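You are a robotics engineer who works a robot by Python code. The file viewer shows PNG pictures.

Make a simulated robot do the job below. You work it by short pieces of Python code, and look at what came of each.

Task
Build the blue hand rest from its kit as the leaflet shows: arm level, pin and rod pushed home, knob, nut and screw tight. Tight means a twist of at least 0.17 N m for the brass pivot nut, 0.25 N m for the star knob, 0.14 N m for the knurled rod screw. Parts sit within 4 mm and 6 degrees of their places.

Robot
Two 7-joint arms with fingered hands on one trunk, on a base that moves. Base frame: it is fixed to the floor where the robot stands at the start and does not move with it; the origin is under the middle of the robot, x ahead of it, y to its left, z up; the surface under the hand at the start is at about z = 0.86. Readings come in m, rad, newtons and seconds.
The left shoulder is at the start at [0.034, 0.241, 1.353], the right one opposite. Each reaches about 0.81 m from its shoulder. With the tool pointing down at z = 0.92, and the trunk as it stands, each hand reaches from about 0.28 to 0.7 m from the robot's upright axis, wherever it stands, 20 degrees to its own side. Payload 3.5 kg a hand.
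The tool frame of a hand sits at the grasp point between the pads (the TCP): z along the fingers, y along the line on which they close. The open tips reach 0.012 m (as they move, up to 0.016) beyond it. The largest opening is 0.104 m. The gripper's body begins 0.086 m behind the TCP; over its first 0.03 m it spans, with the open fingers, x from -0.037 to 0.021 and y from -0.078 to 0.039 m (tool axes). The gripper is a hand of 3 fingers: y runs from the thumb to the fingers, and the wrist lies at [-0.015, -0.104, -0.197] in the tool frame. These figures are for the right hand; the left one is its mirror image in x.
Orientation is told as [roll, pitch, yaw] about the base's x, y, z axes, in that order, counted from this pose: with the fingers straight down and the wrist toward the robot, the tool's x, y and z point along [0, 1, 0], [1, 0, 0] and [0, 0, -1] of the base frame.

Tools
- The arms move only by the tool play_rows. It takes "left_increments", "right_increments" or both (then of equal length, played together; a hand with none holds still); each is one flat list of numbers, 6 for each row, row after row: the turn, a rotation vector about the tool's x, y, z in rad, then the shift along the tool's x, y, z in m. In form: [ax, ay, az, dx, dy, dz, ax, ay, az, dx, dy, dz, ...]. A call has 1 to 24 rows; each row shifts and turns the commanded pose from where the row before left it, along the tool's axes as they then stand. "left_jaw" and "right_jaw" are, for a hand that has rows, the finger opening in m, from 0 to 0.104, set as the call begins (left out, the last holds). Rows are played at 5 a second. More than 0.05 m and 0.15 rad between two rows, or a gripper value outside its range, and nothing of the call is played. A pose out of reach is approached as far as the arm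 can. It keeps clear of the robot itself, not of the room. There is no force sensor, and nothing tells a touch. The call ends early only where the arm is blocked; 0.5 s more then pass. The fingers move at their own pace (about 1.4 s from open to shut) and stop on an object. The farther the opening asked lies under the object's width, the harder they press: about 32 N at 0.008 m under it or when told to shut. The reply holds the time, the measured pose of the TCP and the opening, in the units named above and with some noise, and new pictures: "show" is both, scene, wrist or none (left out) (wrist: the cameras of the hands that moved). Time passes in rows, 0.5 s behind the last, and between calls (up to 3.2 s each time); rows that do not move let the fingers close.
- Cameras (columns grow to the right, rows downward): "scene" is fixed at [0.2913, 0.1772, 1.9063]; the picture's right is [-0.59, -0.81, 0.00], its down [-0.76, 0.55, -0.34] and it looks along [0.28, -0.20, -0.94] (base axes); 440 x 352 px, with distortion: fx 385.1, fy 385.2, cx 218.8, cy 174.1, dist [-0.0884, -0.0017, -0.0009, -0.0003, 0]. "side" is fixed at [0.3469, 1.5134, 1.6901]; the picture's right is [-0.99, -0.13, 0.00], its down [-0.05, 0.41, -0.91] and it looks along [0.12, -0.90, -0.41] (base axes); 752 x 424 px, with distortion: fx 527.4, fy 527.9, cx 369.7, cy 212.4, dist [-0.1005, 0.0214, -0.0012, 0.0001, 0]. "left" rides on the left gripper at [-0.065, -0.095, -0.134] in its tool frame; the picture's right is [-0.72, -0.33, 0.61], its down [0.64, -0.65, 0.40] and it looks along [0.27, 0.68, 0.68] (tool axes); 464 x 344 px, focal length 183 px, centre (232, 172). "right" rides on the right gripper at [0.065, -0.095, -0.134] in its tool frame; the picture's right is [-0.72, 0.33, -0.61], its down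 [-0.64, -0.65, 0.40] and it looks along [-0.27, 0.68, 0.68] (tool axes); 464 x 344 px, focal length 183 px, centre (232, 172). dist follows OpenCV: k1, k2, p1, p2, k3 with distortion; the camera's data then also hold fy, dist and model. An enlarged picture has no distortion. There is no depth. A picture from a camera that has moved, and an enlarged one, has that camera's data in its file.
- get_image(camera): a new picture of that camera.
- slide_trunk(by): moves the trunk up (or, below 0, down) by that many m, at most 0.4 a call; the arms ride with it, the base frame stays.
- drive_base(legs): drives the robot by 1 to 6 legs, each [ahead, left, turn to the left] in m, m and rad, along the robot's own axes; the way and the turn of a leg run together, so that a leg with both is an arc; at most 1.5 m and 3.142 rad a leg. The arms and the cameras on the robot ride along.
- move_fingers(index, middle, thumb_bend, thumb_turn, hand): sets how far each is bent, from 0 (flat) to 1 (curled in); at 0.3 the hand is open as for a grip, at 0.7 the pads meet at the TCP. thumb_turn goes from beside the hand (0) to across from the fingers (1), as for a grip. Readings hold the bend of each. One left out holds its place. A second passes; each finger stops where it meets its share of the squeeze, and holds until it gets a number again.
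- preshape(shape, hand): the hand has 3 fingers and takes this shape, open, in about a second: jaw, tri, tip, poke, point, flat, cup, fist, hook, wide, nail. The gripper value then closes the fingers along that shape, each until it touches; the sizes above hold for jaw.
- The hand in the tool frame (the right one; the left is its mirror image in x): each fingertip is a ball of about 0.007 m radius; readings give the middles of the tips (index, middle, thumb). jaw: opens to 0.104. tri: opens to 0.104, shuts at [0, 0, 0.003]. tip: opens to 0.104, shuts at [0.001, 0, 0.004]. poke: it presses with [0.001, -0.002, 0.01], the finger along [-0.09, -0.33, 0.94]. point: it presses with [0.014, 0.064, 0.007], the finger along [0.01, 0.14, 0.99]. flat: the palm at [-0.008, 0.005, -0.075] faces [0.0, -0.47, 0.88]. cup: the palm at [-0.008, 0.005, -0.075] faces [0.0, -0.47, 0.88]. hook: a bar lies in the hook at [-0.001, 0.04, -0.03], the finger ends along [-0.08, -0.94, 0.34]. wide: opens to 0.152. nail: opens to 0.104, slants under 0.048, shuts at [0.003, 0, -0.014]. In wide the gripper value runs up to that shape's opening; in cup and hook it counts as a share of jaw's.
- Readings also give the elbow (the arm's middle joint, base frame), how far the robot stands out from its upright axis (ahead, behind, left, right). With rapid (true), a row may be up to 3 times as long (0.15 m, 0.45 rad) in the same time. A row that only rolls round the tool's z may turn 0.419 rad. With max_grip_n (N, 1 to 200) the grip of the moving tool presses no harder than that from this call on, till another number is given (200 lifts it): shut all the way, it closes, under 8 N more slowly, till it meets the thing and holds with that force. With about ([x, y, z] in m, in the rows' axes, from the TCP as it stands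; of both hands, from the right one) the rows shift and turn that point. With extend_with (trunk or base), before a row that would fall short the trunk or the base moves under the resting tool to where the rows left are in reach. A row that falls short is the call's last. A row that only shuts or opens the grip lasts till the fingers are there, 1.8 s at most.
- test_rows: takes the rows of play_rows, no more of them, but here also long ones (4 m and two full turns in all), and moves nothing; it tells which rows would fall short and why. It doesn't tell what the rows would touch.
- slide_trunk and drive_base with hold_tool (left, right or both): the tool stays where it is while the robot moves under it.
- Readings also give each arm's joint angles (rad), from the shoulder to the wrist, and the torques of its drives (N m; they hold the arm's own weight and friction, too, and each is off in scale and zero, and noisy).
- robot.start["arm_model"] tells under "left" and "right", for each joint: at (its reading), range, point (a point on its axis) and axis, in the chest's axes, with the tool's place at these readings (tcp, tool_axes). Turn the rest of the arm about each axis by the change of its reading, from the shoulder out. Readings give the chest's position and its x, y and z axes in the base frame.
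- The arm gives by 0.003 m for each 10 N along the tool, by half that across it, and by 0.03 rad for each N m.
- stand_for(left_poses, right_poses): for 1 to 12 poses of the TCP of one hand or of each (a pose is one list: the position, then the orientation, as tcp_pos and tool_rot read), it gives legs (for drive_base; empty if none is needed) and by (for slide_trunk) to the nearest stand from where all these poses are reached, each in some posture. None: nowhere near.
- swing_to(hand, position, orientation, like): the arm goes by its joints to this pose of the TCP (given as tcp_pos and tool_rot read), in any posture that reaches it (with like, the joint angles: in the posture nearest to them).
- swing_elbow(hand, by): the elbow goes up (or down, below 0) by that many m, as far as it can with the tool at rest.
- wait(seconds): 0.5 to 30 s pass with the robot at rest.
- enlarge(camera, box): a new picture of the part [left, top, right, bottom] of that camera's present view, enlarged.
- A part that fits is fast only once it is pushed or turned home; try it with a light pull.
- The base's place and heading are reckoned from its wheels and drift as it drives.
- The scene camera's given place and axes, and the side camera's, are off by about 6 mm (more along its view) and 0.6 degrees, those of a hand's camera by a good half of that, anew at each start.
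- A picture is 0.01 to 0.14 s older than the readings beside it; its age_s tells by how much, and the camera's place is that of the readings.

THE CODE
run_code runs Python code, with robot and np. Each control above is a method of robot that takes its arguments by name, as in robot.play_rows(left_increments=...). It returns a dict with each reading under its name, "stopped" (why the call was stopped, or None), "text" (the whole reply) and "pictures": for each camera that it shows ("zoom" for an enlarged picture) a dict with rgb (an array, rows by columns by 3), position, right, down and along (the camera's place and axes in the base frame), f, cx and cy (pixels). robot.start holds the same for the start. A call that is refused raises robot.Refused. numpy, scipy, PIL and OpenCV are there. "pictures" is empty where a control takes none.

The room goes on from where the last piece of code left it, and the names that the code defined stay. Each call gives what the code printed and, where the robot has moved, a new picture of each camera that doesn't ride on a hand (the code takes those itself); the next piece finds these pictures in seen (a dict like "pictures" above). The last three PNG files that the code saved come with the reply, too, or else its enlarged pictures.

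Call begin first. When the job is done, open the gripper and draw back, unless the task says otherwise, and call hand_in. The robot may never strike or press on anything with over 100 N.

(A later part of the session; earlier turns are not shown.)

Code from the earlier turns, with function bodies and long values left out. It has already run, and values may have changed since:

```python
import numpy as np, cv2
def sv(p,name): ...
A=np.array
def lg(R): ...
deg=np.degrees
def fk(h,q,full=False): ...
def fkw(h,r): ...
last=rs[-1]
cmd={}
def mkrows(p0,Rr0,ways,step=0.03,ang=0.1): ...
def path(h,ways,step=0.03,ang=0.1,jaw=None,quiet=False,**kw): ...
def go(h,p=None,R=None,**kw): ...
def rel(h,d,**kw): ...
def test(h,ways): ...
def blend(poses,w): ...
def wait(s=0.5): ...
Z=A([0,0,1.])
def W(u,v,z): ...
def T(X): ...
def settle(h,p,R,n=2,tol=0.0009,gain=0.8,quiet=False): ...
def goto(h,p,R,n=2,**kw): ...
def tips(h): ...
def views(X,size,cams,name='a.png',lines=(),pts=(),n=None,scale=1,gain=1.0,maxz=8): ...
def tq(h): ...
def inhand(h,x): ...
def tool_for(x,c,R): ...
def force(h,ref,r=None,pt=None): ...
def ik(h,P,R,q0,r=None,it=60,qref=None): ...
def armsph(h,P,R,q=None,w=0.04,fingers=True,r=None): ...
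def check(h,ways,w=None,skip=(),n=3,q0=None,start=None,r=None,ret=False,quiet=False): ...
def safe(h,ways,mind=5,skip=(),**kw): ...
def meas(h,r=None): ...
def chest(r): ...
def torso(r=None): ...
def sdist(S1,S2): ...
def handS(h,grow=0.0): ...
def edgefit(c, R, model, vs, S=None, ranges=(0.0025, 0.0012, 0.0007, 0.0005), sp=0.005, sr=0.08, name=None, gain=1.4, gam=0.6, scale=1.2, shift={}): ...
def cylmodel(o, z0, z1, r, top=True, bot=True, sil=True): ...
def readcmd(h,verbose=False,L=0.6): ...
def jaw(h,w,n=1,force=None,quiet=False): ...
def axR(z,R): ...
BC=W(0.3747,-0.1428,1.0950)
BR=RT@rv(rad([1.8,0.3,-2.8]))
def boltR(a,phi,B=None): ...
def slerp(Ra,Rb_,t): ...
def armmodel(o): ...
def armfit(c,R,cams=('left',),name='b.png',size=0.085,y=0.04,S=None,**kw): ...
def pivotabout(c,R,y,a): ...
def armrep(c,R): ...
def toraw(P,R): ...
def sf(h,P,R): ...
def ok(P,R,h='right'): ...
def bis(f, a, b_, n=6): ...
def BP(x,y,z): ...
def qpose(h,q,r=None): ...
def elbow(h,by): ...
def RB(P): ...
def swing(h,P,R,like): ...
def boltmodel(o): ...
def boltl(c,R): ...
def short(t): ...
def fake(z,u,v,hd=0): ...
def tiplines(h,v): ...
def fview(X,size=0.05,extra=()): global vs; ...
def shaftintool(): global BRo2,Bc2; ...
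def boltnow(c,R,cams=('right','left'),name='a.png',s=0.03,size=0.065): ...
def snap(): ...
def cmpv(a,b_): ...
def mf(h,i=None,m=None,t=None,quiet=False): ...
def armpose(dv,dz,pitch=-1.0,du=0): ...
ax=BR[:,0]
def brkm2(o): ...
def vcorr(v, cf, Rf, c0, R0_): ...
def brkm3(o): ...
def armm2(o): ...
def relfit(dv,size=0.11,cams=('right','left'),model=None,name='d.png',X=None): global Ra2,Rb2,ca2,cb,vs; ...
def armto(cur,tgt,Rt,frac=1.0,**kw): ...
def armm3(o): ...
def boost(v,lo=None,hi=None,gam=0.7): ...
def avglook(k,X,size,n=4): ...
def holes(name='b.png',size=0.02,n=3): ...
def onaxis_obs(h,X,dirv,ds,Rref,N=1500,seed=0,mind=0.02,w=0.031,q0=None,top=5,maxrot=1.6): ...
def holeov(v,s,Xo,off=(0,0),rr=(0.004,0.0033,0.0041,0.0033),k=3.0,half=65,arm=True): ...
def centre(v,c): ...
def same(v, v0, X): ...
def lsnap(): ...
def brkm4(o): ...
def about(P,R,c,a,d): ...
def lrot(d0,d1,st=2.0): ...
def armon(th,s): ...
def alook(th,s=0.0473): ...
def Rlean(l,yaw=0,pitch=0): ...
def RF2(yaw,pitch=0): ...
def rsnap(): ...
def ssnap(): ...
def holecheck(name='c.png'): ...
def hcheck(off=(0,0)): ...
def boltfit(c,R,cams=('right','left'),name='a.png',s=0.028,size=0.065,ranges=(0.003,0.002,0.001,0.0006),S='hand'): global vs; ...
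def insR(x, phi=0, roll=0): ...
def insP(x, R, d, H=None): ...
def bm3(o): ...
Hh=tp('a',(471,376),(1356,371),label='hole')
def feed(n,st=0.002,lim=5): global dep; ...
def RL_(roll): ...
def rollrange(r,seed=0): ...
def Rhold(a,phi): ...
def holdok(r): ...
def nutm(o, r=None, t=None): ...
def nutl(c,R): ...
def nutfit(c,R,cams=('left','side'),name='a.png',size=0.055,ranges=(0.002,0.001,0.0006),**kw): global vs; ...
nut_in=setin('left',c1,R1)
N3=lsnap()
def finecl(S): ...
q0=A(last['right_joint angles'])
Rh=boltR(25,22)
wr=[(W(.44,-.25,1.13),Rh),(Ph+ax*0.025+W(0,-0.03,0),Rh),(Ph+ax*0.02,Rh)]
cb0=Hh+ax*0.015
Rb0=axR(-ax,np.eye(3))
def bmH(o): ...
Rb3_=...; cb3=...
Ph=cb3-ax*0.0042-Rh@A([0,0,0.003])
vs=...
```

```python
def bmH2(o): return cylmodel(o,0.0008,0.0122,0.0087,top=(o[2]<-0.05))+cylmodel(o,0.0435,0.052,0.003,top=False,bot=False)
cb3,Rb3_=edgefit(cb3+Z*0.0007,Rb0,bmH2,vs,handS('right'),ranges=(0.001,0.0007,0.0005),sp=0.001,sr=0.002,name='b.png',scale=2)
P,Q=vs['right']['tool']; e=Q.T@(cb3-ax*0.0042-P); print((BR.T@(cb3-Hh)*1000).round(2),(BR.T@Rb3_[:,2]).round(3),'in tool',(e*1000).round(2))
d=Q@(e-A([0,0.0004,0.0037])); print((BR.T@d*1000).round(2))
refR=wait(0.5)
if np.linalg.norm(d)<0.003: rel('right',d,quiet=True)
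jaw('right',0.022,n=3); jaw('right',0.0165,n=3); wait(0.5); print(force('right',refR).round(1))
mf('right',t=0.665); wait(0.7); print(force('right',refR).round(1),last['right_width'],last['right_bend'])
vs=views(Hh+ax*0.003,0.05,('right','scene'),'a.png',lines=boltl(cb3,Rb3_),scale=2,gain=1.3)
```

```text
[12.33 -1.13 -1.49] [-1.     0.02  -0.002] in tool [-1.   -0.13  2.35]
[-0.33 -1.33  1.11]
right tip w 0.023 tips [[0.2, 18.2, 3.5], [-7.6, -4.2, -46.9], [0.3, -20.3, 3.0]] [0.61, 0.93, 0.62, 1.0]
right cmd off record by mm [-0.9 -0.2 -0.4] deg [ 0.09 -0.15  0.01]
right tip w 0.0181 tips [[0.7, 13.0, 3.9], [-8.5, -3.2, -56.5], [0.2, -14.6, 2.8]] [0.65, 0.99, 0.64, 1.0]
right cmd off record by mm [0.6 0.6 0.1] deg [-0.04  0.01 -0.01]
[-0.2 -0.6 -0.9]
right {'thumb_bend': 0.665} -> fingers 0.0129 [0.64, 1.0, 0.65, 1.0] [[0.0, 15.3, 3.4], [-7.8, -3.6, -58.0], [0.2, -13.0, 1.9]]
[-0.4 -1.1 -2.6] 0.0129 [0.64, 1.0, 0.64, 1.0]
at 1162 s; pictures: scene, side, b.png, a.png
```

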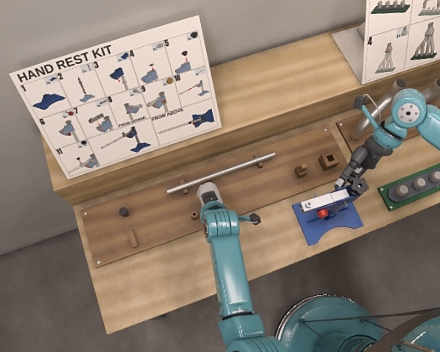

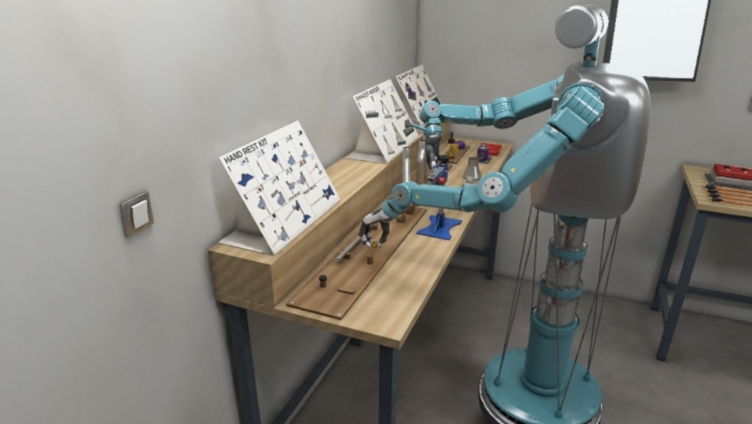

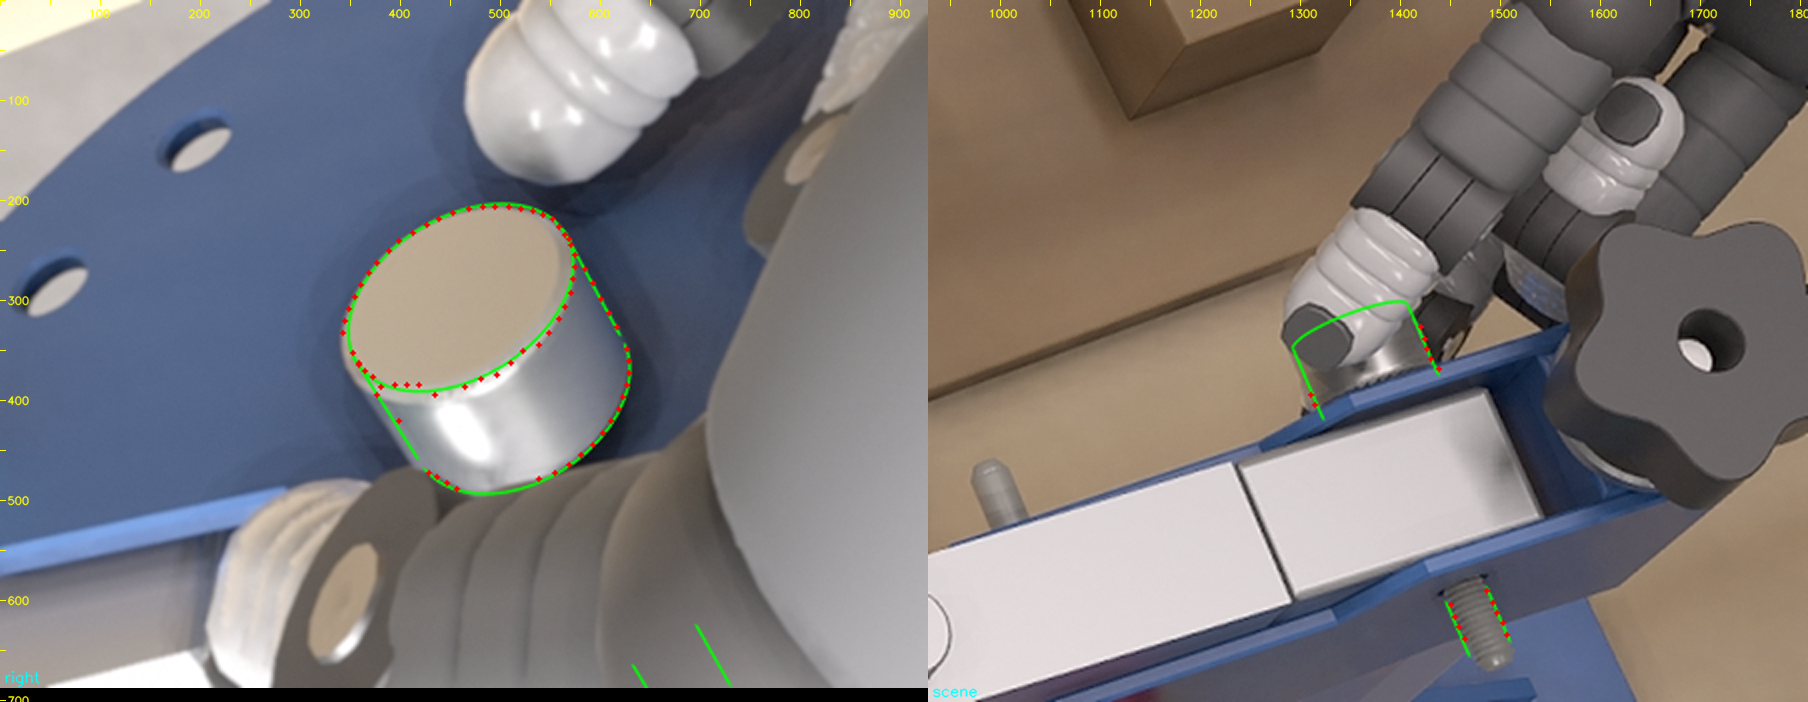

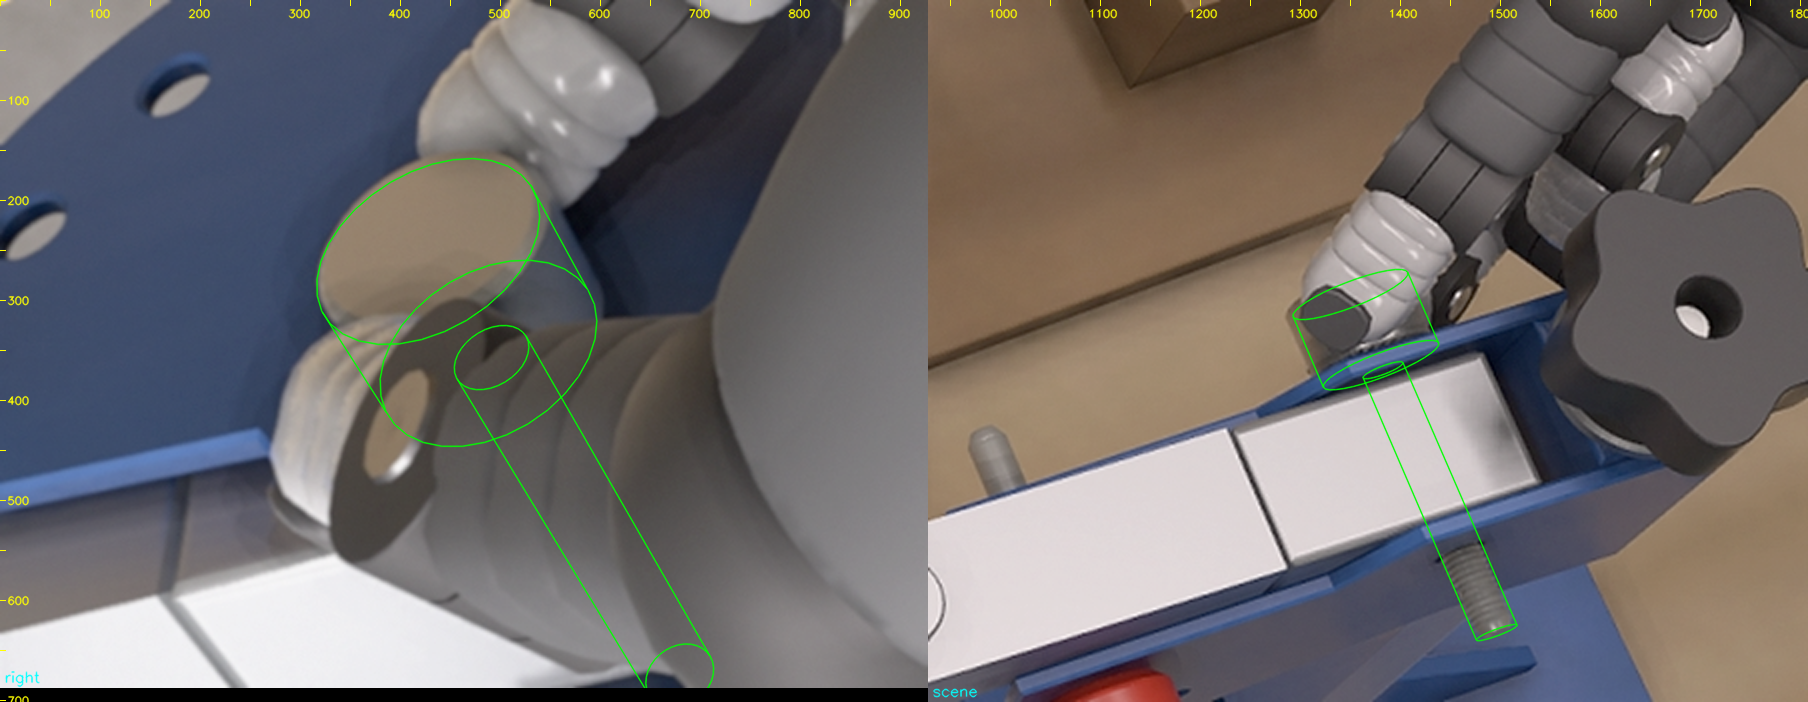

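```python
BT=cb3-ax*0.0545; print('bolt tip',T(BT).round(4))
NH=0.016
def nutpose(gap_,roll,off=(0,0),x=None,tip=None):
    # gap_: hub face to bolt tip (negative: on the bolt)
    tip=BT if tip is None else tip
    return tool_for(x or nut_in,tip-ax*(gap_+NH)+BR@A([0,off[0],off[1]]),RL_(roll))
r0=-45
Pe,Re_=nutpose(0.012,r0); Rs=cmd['left'][1]
wl=[(W(.50,.16,1.0),Rs),(W(.44,.14,1.06),slerp(Rs,Re_,0.4)),(W(.37,.08,1.08),slerp(Rs,Re_,0.8)),(W(.325,.02,1.08),Re_),(Pe+W(-0.005,0.04,0),Re_),(Pe,Re_)]
print(test('left',wl)[:300]); qq=check('left',wl,w=0.022,n=5,ret=True,skip=('nut','pinholder'))
for rr in (range(r0,-171,-15),range(r0,171,15)):
    ww=[nutpose(0.012,a) for a in rr]; print(test('left',wl+ww[1:])[:260])
q_=A(last['left_joint angles'])
for P,R in mkrows(*cmd['left'],wl,0.06,0.4)[1]:
    q_,e=ik('left',P,R,q_); S=armsph('left',P,R,q_,0.022); print(T(P).round(3),q_.round(2),round(sdist(np.concatenate([S[k] for k in S if k!='upper']),torso())*1000))
```

```text
bolt tip [ 0.3484 -0.1121  1.08  ]
every row is in reach
left fingertips at the last pose, as now bent (base frame): [[0.283, -0.208, 1.085], [0.287, -0.195, 1.097], [0.293, -0.179, 1.067]]
clear [(16, ('fingers', 'pinhead'), '29/31'), (25, ('fingers', 'knobtop'), '31/31'), (25, ('fingers', 'nose'), '31/31'), (27, ('fingers', 'brk'), '31/31'), (30, ('fingers', 'armtop'), '30/31')] ik err 0.0 q [-0.31 -0.24 -0.1   1.61 -0.81  0.96 -0.34]
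left hand would fall short: row 14 (row 14: the arm would meet the robot's body; short by 0.001 m and 0.192 rad; no clear posture reaches the last pose from here; it does with the base -0.071 m ahead and -0.071 to the left; it does with the tool turned by [0.0
left hand would fall short: row 20 (row 20: joint 6, 7 at its end (1 is at the shoulder); short by 0.001 m and 0.052 rad; no clear posture reaches the last pose from here; it does with the base -0.1 m ahead and 0.0 to the left; it does with the tool turned by 
[0.503 0.159 0.951] [ 0.62  0.49 -0.52  1.22  0.48 -0.97  0.3 ] 191
[0.5  0.16 1.  ] [ 0.64  0.54 -0.5   1.37  0.51 -1.11  0.33] 203
[0.47 0.15 1.03] [ 0.36  0.67 -0.46  1.77  0.25 -0.9   0.44] 205
[0.44 0.14 1.06] [ 0.08  0.7  -0.36  1.97 -0.14 -0.6   0.53] 192
[0.405 0.11  1.07 ] [-0.2   0.44 -0.15  1.98 -0.64 -0.12  0.55] 122
[0.37 0.08 1.08] [-0.3   0.06  0.11  1.86 -0.82  0.56  0.3 ] 30
[0.348 0.05  1.08 ] [-0.3  -0.04  0.15  1.78 -0.79  0.83  0.1 ] 3
[0.325 0.02  1.08 ] [-0.3  -0.08  0.15  1.68 -0.77  1.06 -0.08] -9
[ 0.321 -0.024  1.078] [-0.32 -0.16  0.08  1.68 -0.82  1.04 -0.14] -32
[ 0.317 -0.067  1.076] [-0.33 -0.23  0.01  1.66 -0.85  1.03 -0.22] -61
[ 0.322 -0.107  1.076] [-0.31 -0.28 -0.06  1.61 -0.86  0.99 -0.31] -82
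at 1162 s; pictures: scene, side
```

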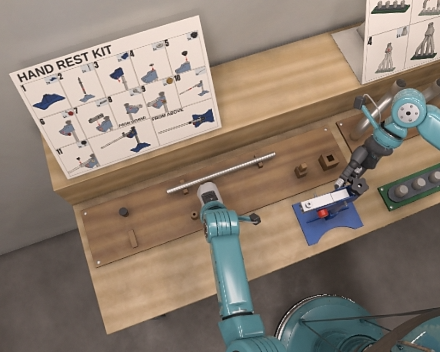

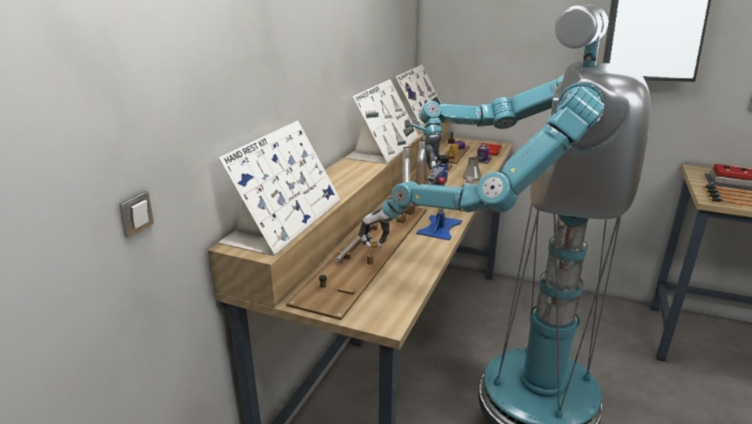

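```python
def elb(h,q):
    c,C=chest(last); p=fk(h,q,True)[3]@C.T+c; return T(p[3])
qn,e=ik('left',*nutpose(0.012,0),A([0.85,0.72,-1.8,2.13,-1.08,-0.93,0.3])); QS={0:qn}
for s in(-1,1):
    q_=qn
    for a in range(s*10,s*171,s*10):
        q_,e=ik('left',*nutpose(0.012,a),q_); QS[a]=q_ if e<5e-4 else None
for a in range(-160,171,20):
    q_=QS[a]
    if q_ is None: print(a,None); continue
    S=armsph('left',*nutpose(0.012,a),q_,0.022); print(a,q_.round(2),'elbow',elb('left',q_).round(2),'torso',round(sdist(np.concatenate([S[k] for k in S if k!='upper']),torso())*1000))
print('now',A(last['left_joint angles']).round(2),elb('left',A(last['left_joint angles'])).round(2))
for r0 in (0,45,90):
    Pe,Re_=nutpose(0.012,r0)
    wl=[(W(.50,.16,1.0),Rs),(W(.44,.14,1.06),slerp(Rs,Re_,0.4)),(W(.37,.08,1.08),slerp(Rs,Re_,0.8)),(W(.325,.02,1.08),Re_),(Pe+W(-0.005,0.04,0),Re_),(Pe,Re_)]
    print(r0,test('left',wl)[:200]); q_=A(last['left_joint angles'])
    for P,R in mkrows(*cmd['left'],wl,0.09,0.6)[1]:
        q_,e=ik('left',P,R,q_); S=armsph('left',P,R,q_,0.022); print('  ',T(P).round(3),q_.round(2),round(sdist(np.concatenate([S[k] for k in S if k!='upper']),torso())*1000))
```

```text
-160 [ 0.28 -0.12 -1.26  1.26 -1.52 -1.93  2.9 ] elbow [0.03 0.03 1.09] torso -26
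-140 [ 0.31 -0.08 -1.34  1.16 -1.65 -1.93  2.7 ] elbow [0.04 0.05 1.09] torso -13
-120 [ 0.37  0.01 -1.46  1.13 -1.73 -1.91  2.47] elbow [0.06 0.07 1.1 ] torso 9
-100 [ 0.44  0.12 -1.59  1.19 -1.78 -1.85  2.2 ] elbow [0.07 0.11 1.1 ] torso 36
-80 [ 0.5   0.26 -1.68  1.31 -1.84 -1.71  1.92] elbow [0.09 0.15 1.11] torso 49
-60 [ 0.57  0.41 -1.74  1.47 -1.86 -1.52  1.64] elbow [0.1  0.19 1.13] torso 52
-40 [ 0.65  0.55 -1.79  1.65 -1.82 -1.28  1.35] elbow [0.1  0.23 1.15] torso 59
-20 [ 0.72  0.66 -1.81  1.84 -1.68 -1.02  1.01] elbow [0.11 0.26 1.18] torso 70
0 [ 0.82  0.74 -1.83  2.02 -1.36 -0.83  0.53] elbow [0.12 0.28 1.2 ] torso 72
20 [ 0.94  0.75 -1.87  2.16 -0.86 -0.81 -0.08] elbow [0.13 0.28 1.23] torso 71
40 [ 1.13  0.66 -1.97  2.25 -0.41 -1.01 -0.53] elbow [0.17 0.26 1.25] torso 60
60 [ 1.27  0.5  -2.02  2.28 -0.07 -1.28 -0.82] elbow [0.21 0.22 1.28] torso 44
80 [ 1.35  0.32 -2.03  2.23  0.22 -1.53 -1.01] elbow [0.23 0.17 1.29] torso 36
100 [ 1.39  0.14 -2.05  2.12  0.44 -1.74 -1.18] elbow [0.25 0.11 1.3 ] torso 37
120 [ 1.42 -0.05 -2.1   1.96  0.63 -1.9  -1.33] elbow [0.25 0.06 1.31] torso 34
140 [ 1.49 -0.26 -2.25  1.78  0.87 -1.96 -1.43] elbow [ 0.23 -0.    1.33] torso 32
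160 None
now [ 0.62  0.42 -0.54  1.03  0.46 -0.81  0.26] [0.13 0.21 1.16]
0 every row is in reach
left fingertips at the last pose, as now bent (base frame): [[0.283, -0.206, 1.072], [0.284, -0.205, 1.09], [0.295, -0.174, 1.081]]
   [0.503 0.159 0.951] [ 0.62  0.49 -0.52  1.22  0.48 -0.97  0.3 ] 191
   [0.5  0.16 1.  ] [ 0.64  0.54 -0.5   1.37  0.51 -1.11  0.33] 203
   [0.47 0.15 1.03] [ 0.43  0.69 -0.54  1.76  0.3  -0.95  0.3 ] 214
   [0.44 0.14 1.06] [ 0.23  0.83 -0.53  1.99  0.02 -0.7   0.25] 221
   [0.405 0.11  1.07 ] [-0.02  0.83 -0.46  2.07 -0.41 -0.38  0.21] 191
   [0.37 0.08 1.08] [-0.24  0.7  -0.26  2.05 -0.8   0.06  0.1 ] 171
   [0.325 0.02  1.08 ] [-0.34  0.5  -0.17  2.02 -1.    0.47 -0.21] 128
   [ 0.317 -0.065  1.08 ] [-0.25  0.45 -0.45  2.05 -1.19  0.23 -0.15] 81
   [ 0.322 -0.105  1.08 ] [-0.14  0.43 -0.63  2.02 -1.28  0.09 -0.08] 66
45 every row is in reach
left fingertips at the last pose, as now bent (base frame): [[0.287, -0.195, 1.064], [0.283, -0.207, 1.078], [0.293, -0.179, 1.094]]
   [0.503 0.159 0.951] [ 0.62  0.49 -0.52  1.22  0.48 -0.97  0.3 ] 191
   [0.5  0.16 1.  ] [ 0.64  0.54 -0.5   1.37  0.51 -1.11  0.33] 203
   [0.47 0.15 1.03] [ 0.53  0.7  -0.62  1.72  0.37 -1.05  0.14] 220
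   [0.44 0.14 1.06] [ 0.46  0.87 -0.73  1.98  0.23 -0.92 -0.08] 235
   [0.405 0.11  1.07 ] [ 0.39  1.   -0.86  2.15  0.01 -0.76 -0.31] 186
   [0.37 0.08 1.08] [ 0.39  1.12 -1.01  2.24 -0.17 -0.59 -0.6 ] 160
   [0.325 0.02  1.08 ] [ 0.49  1.13 -1.25  2.32 -0.23 -0.56 -1.05] 123
   [ 0.317 -0.066  1.084] [ 0.54  0.83 -1.33  2.33 -0.2  -0.85 -1.17] 65
   [ 0.322 -0.106  1.084] [ 0.57  0.67 -1.35  2.27 -0.2  -0.94 -1.2 ] 53
90 left hand would fall short: row 6, 7, 8 (row 6: the arm would meet the robot's body; short by 0.019 m and 0.157 rad; another posture of the arm reaches the last pose; with extend_with the robot looks 
   [0.503 0.159 0.951] [ 0.62  0.49 -0.52  1.22  0.48 -0.97  0.3 ] 191
   [0.5  0.16 1.  ] [ 0.64  0.54 -0.5   1.37  0.51 -1.11  0.33] 203
   [0.48  0.153 1.02 ] [ 0.53  0.54 -0.34  1.52  0.52 -1.21  0.66] 196
   [0.46  0.147 1.04 ] [ 0.41  0.51 -0.18  1.67  0.53 -1.3   1.  ] 182
   [0.44 0.14 1.06] [ 0.29  0.44 -0.02  1.83  0.51 -1.38  1.33] 155
   [0.417 0.12  1.067] [ 0.15  0.29  0.08  2.    0.42 -1.43  1.65] 107
   [0.393 0.1   1.073] [ 0.04  0.09  0.14  2.15  0.31 -1.46  1.95] 46
   [0.37 0.08 1.08] [-0.06 -0.14  0.16  2.28  0.16 -1.45  2.22] -27
   [0.348 0.05  1.08 ] [-0.19 -0.33  0.07  2.36 -0.   -1.36  2.44] -92
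   [0.325 0.02  1.08 ] [-0.32 -0.36 -0.13  2.4  -0.18 -1.26  2.85] -103
   [ 0.321 -0.025  1.083] [-0.36 -0.37 -0.31  2.36 -0.36 -1.22  2.97] -118
   [ 0.317 -0.07   1.086] [-0.39 -0.39 -0.44  2.3  -0.51 -1.17  2.99] -128
   [ 0.322 -0.11   1.086] [-0.39 -0.39 -0.52  2.2  -0.61 -1.13  2.99] -136
at 1162 s; pictures: scene, side
```

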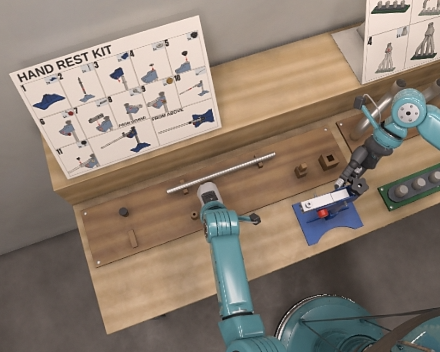

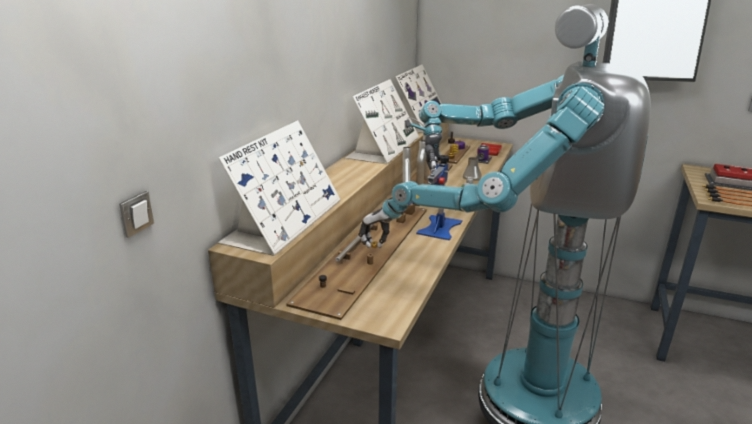

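```python
r0=45; Pe,Re_=nutpose(0.012,r0)
wl=[(W(.50,.16,1.0),Rs),(W(.44,.14,1.06),slerp(Rs,Re_,0.4)),(W(.37,.08,1.08),slerp(Rs,Re_,0.8)),(W(.325,.02,1.084),Re_),(Pe+W(-0.005,0.04,0),Re_),(Pe,Re_)]
safe('left',wl[:4],step=0.025,ang=0.1,skip=('nut','pinholder'))
N4=lsnap()
safe('left',wl[4:],step=0.02); settle('left',Pe,Re_)
N5=lsnap(); sv(np.hstack([N5,cmpv(N3,N4),cmpv(N3,N5)]),'c.png')
c,R=inhand('left',nut_in)
vs=views(BT-ax*0.012,0.07,('left','scene','side'),'a.png',lines=nutl(c,R)+boltl(cb3,Rb3_),scale=1.15,gain=1.3)
for rr in (range(r0,-151,-15),range(r0,151,15)):
    ww=[nutpose(0.012,a) for a in rr]; print(test('left',ww[1:])[:200])
```

```text
clear [(31, ('fingers', 'armover'), '27/28'), (44, ('palm', 'armover'), '19/28'), (45, ('fingers', 'pinhead'), '28/28')] ik err 0.0 q [ 0.5   1.14 -1.25  2.34 -0.21 -0.56 -1.06]
left t 1169.7 p [ 0.3185 -0.0648  1.0845] rpy [  87.5   44.5 -116.5] err mm [-0.5  0.4  0.5] deg [-0.11 -0.21  0.03] w 0.0194 q [ 0.49  1.14 -1.24  2.34 -0.22 -0.57 -1.06]
clear [(19, ('fingers', 'pinhead'), '3/8'), (27, ('fingers', 'brk'), '8/8'), (28, ('fingers', 'armtop'), '8/8')] ik err 0.0 q [ 0.56  0.67 -1.34  2.27 -0.2  -0.95 -1.21]
left t 1171.8 p [ 0.2853 -0.187   1.0867] rpy [  87.3   44.4 -116.6] err mm [ 1.9 -0.4  2.7] deg [-0.1  -0.07  0.09] w 0.0194 q [ 0.56  0.67 -1.34  2.27 -0.19 -0.95 -1.22]
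left at [ 0.3211 -0.1063  1.0834] off mm [-1.1  0.2 -0.7] deg [0.02 0.32 0.01] q [ 0.56  0.67 -1.34  2.28 -0.19 -0.95 -1.22]
every row is in reach
left fingertips at the last pose, as now bent (base frame): [[0.29, -0.184, 1.097], [0.293, -0.177, 1.081], [0.283, -0.207, 1.073]]
every row is in reach
left fingertips at the last pose, as now bent (base frame): [[0.293, -0.176, 1.082], [0.29, -0.185, 1.067], [0.283, -0.207, 1.091]]
at 1173 s; pictures: scene, side, c.png, a.png
```

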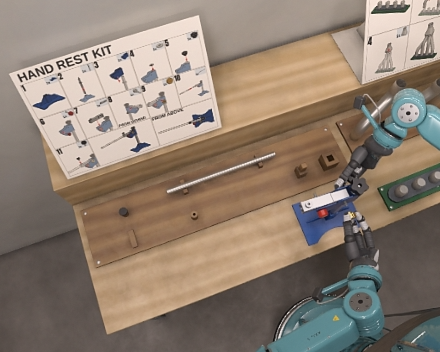

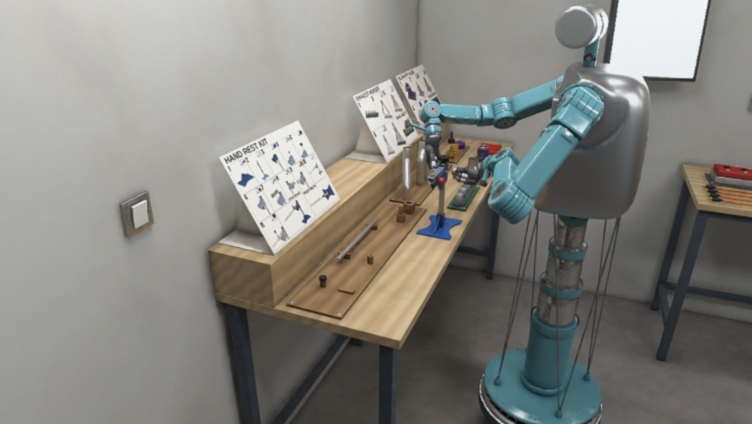

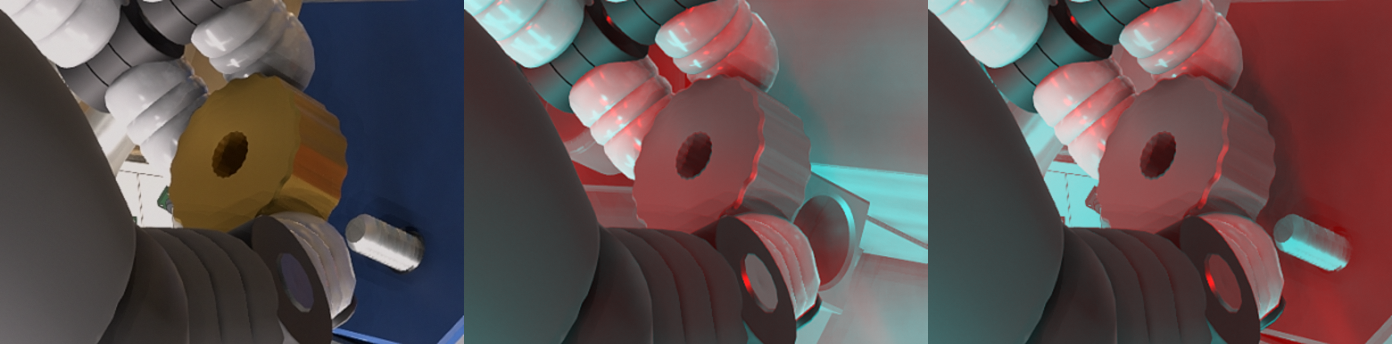

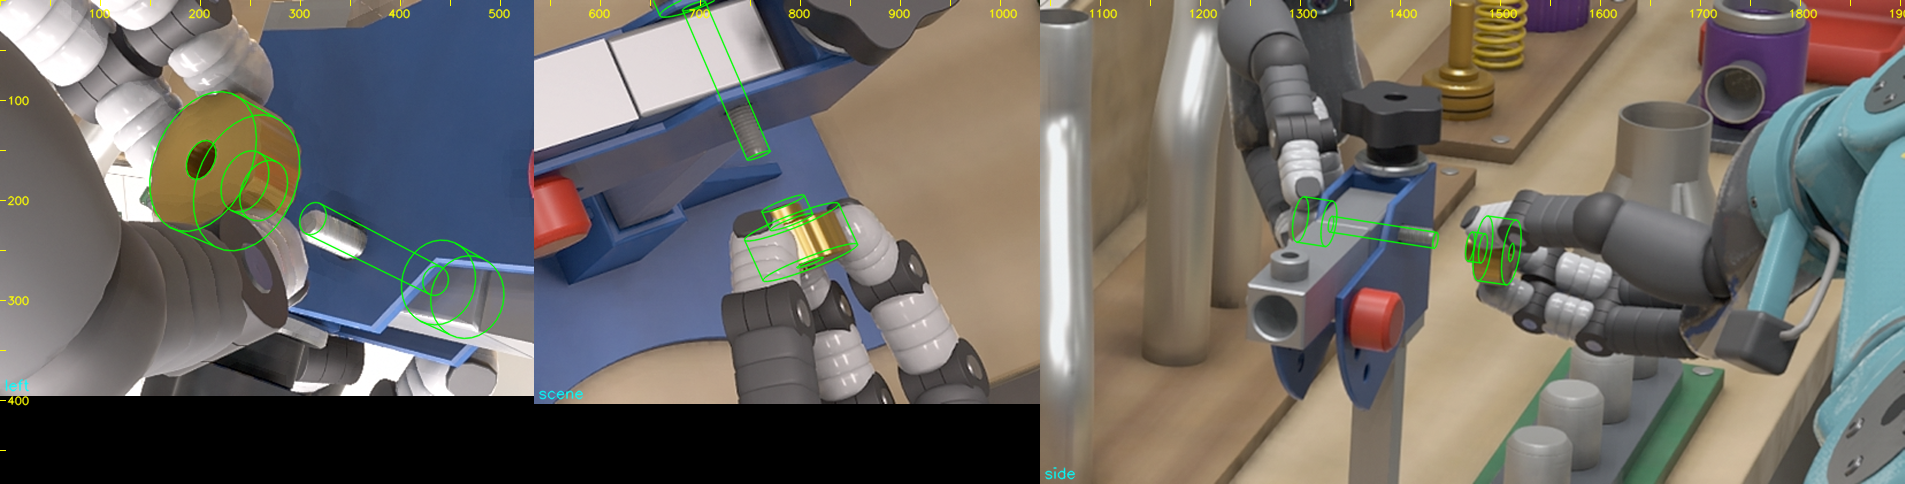

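```python
def narc(a0,a1,g0,g1,off=lambda a:(0,0),x=None,st=7.5):
    n=max(1,int(np.ceil(abs(a1-a0)/st))); return [nutpose(g0+(g1-g0)*t,a0+(a1-a0)*t,off(a0+(a1-a0)*t),x) for t in np.linspace(0,1,n+1)[1:]]
def nerr(gap_,a,x=None):
    x=x or nut_in; P,Q=blend([meas('left'),fkw('left',last)],(1,2)); c=P+Q@x[0]; zz=Q@x[1][:,2]
    return BR.T@(c+zz*0.011-(BT-ax*(gap_+NH-0.011)))*1000, deg(BR.T@lg((Q@x[1])@RL_(a).T))
readcmd('left',True); go('left',*nutpose(0.012,45),quiet=True)
DRY={}
a=45
for b in (0,-45,-90,-130):
    path('left',narc(a,b,0.012,0.012),ang=0.149,quiet=True); a=b; e=nerr(0.012,a); print(a,e[0].round(1),e[1].round(2),A(last['left_joint angles']).round(2))
for b in (-90,-45,0,45,90,130):
    path('left',narc(a,b,0.012,0.012),ang=0.149,quiet=True); a=b; e=nerr(0.012,a); DRY[a]=(e,last); print(a,e[0].round(1),e[1].round(2),A(last['left_joint angles']).round(2),tq('left'))
    if a in(-45,90): 
        c,R=inhand('left',nut_in); views(BT-ax*0.012,0.07,('left','scene','side'),'a.png' if a<0 else 'b.png',lines=nutl(c,R),scale=1.15,gain=1.3)
N6=lsnap(); sv(cmpv(N3,N6),'c.png')
```

```text
left cmd off record by mm [0.6 0.1 1.4] deg [-0.08  0.06  0.06]
0 [ 1.2 -1.3 -0.9] [ 0.1  -0.05  0.19] [-0.1   0.47 -0.69  2.01 -0.7   0.03 -0.63]
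-45 [ 1.3  0.5 -0.5] [ 0.06 -0.06  0.01] [-0.25 -0.   -0.35  1.6  -0.39  0.81 -0.63]
-90 [ 1.3  1.4 -0.4] [ 0.35 -0.25  0.  ] [ 0.21  0.14 -1.19  1.23  0.95  1.53 -0.96]
-130 [ 0.9 -1.  -0.9] [0.25 0.29 0.23] [ 0.3  -0.06 -1.34  1.13  1.4   1.89 -0.55]
-90 [ 0.3 -0.6 -0.5] [-0.14 -0.09 -0.13] [ 0.32  0.18 -1.39  1.23  1.12  1.65 -1.02] [ 5.75 -1.42  1.96  5.92 -0.6   0.38 -0.01]
-45 [-0.3  0.4  0.3] [ 0.3  -0.22  0.05] [ 0.4   0.52 -1.46  1.61  1.08  1.14 -1.64] [ 6.94  0.88  2.76  5.76 -0.69  0.85  0.04]
0 [0.5 0.7 0.6] [ 0.04 -0.29  0.07] [ 0.36  0.73 -1.29  2.02  1.65  0.48 -2.71] [ 5.87  1.75  3.29  6.69 -0.55  0.6  -0.02]
45 [-1.9  0.3  0.4] [ 0.08  0.06 -0.06] [-0.12  0.22 -0.59  2.27  0.13 -0.91 -2.24] [ 3.91 -1.11  0.5   7.8   0.07  0.82 -0.07]
90 [-1.2  0.4 -0. ] [ 0.18  0.15 -0.01] [ 0.23  0.16 -1.01  2.18 -0.37 -1.63 -2.32] [ 5.33 -2.44  0.99  6.14 -0.76  0.51 -0.08]
130 [-0.9 -1.3  0.4] [-0.26 -0.23  0.13] [ 0.43  0.02 -1.28  1.87 -0.65 -2.01 -2.6 ] [ 7.25 -3.88  1.74  5.71 -0.99  0.11 -0.13]
at 1193 s; pictures: scene, side, a.png, b.png, c.png
```

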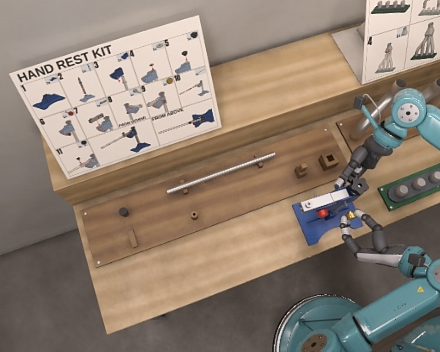

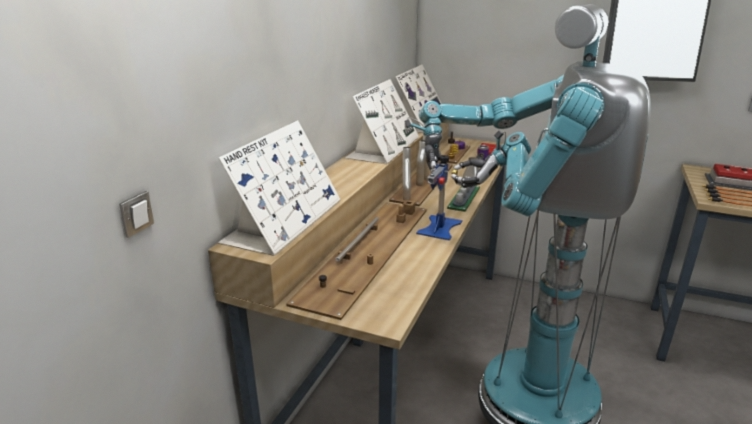

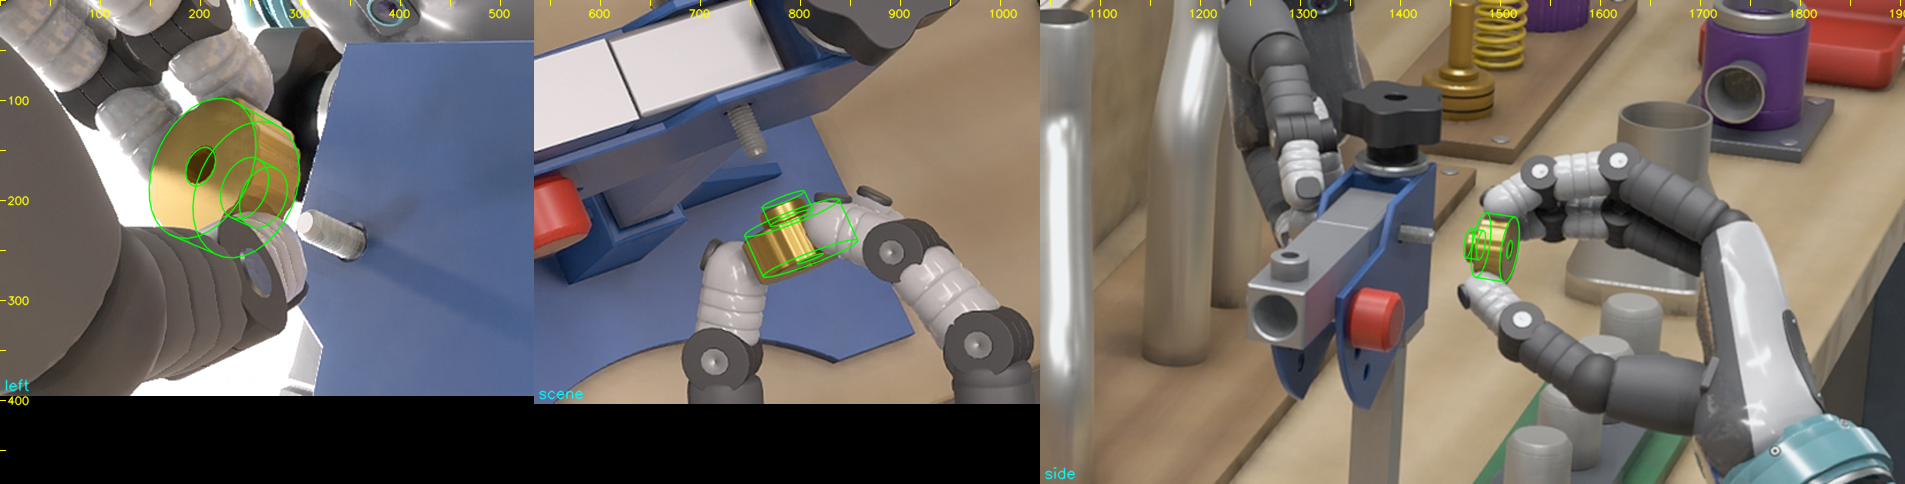

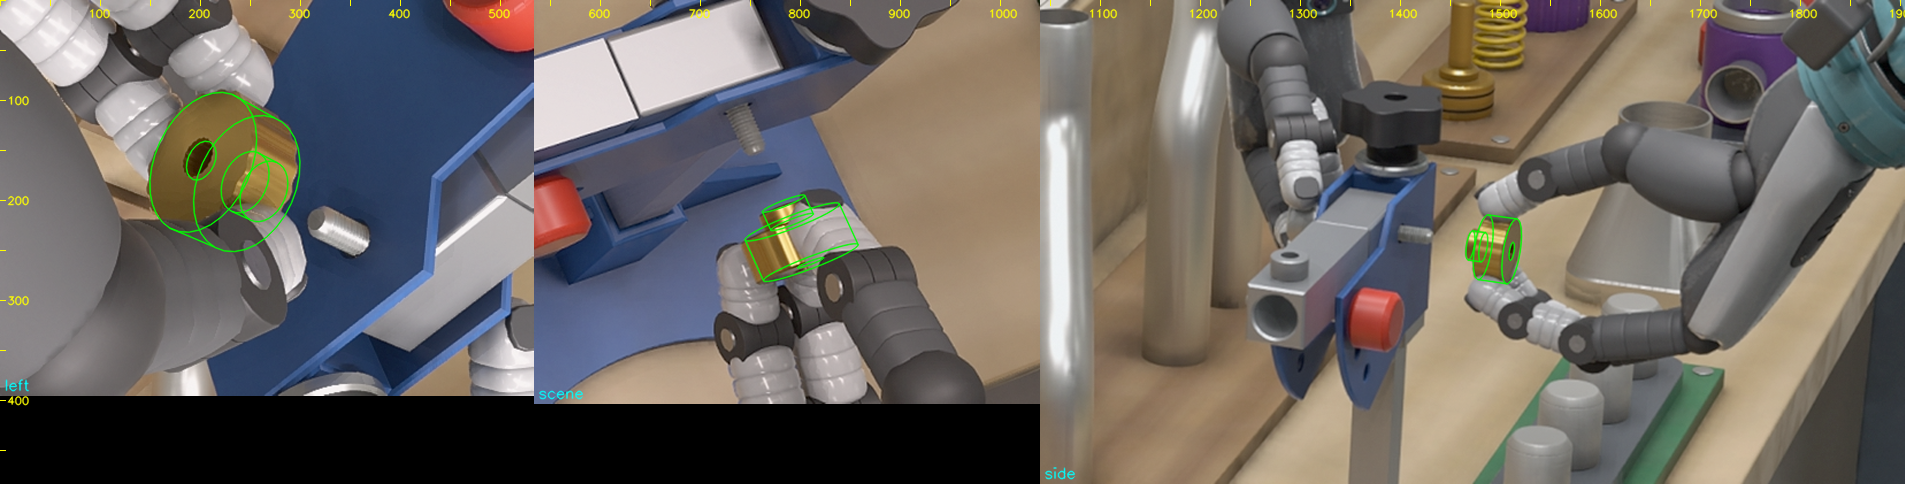

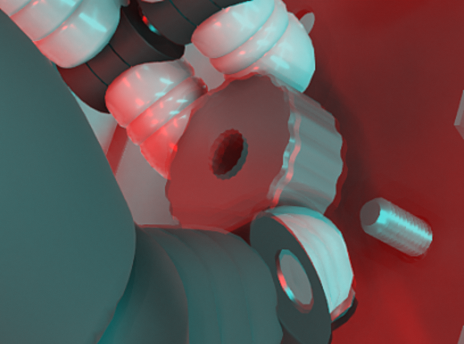

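```python
path('left',narc(130,90,0.012,0.012),ang=0.149,quiet=True); a=90
elbow('left',0.12); print(A(last['left_joint angles']).round(2),elb('left',A(last['left_joint angles'])).round(2),nerr(0.012,a)[0].round(1))
for b in (45,0,-45,-90):
    path('left',narc(a,b,0.012,0.012),ang=0.149,quiet=True); a=b; e=nerr(0.012,a); print(last['clock'],a,e[0].round(1),e[1].round(2),A(last['left_joint angles']).round(2),elb('left',A(last['left_joint angles'])).round(2))
N7=lsnap(); sv(np.hstack([cmpv(N3,N7),cmpv(N6,N7)]),'c.png')
```

```text
left elbow [0.213 0.236 1.211] q [ 1.    0.33 -1.71  2.19  0.11 -1.74 -1.48]
[ 1.    0.33 -1.71  2.19  0.11 -1.74 -1.48] [0.19 0.17 1.21] [-2.1 -0.1  0.5]
1198.2 45 [-0.1 -0.7 -0.2] [ 0.25  0.   -0.03] [ 0.76  0.69 -1.56  2.26 -0.25 -0.98 -1.01] [0.12 0.27 1.19]
1199.9 0 [-0.   0.6 -0.5] [-0.09  0.13  0.04] [ 0.02  0.58 -0.85  2.01 -1.75 -0.14  0.51] [-0.03  0.24  1.12]
1201.6 -45 [ 0.2 -1.1 -0.3] [-0.13 -0.1   0.17] [ 0.29  0.49 -1.3   1.6  -2.18 -1.06  1.57] [0.03 0.22 1.11]
1203.2 -90 [-0.1 -2.2 -0.5] [-0.14  0.06  0.02] [ 0.25  0.16 -1.28  1.23 -2.12 -1.58  2.15] [0.03 0.12 1.09]
at 1203 s; pictures: scene, side, c.png
```

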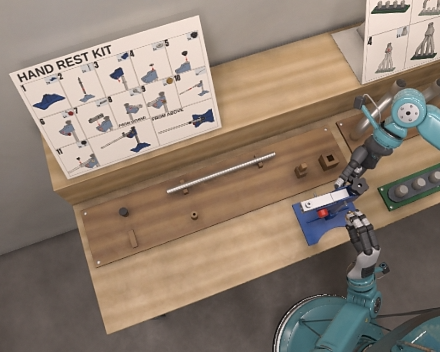

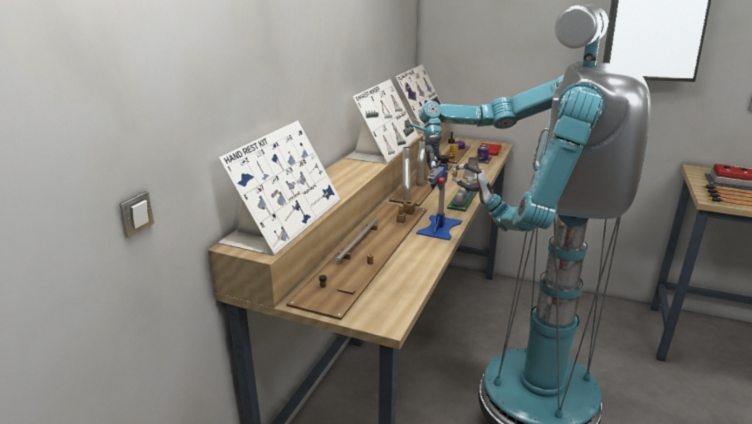

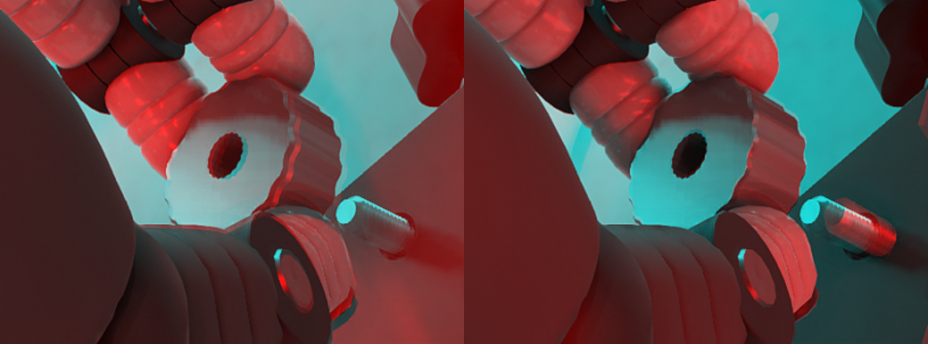

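```python
path('left',narc(-90,-120,0.012,0.006),ang=0.149,quiet=True); a=-120; wait(0.5); print(nerr(0.006,a))
c,R=inhand('left',nut_in)
vs=views(BT-ax*0.006,0.035,('left','scene'),'a.png',scale=2,gain=1.5)
vs.update(views(BT-ax*0.006,0.035,('side',),'b.png',scale=2,gain=1.5))
```

```text
(array([ 0.2314,  0.3363, -0.911 ]), array([-0.0189,  0.0771,  0.1158]))
at 1205 s; pictures: scene, side, a.png, b.png
```

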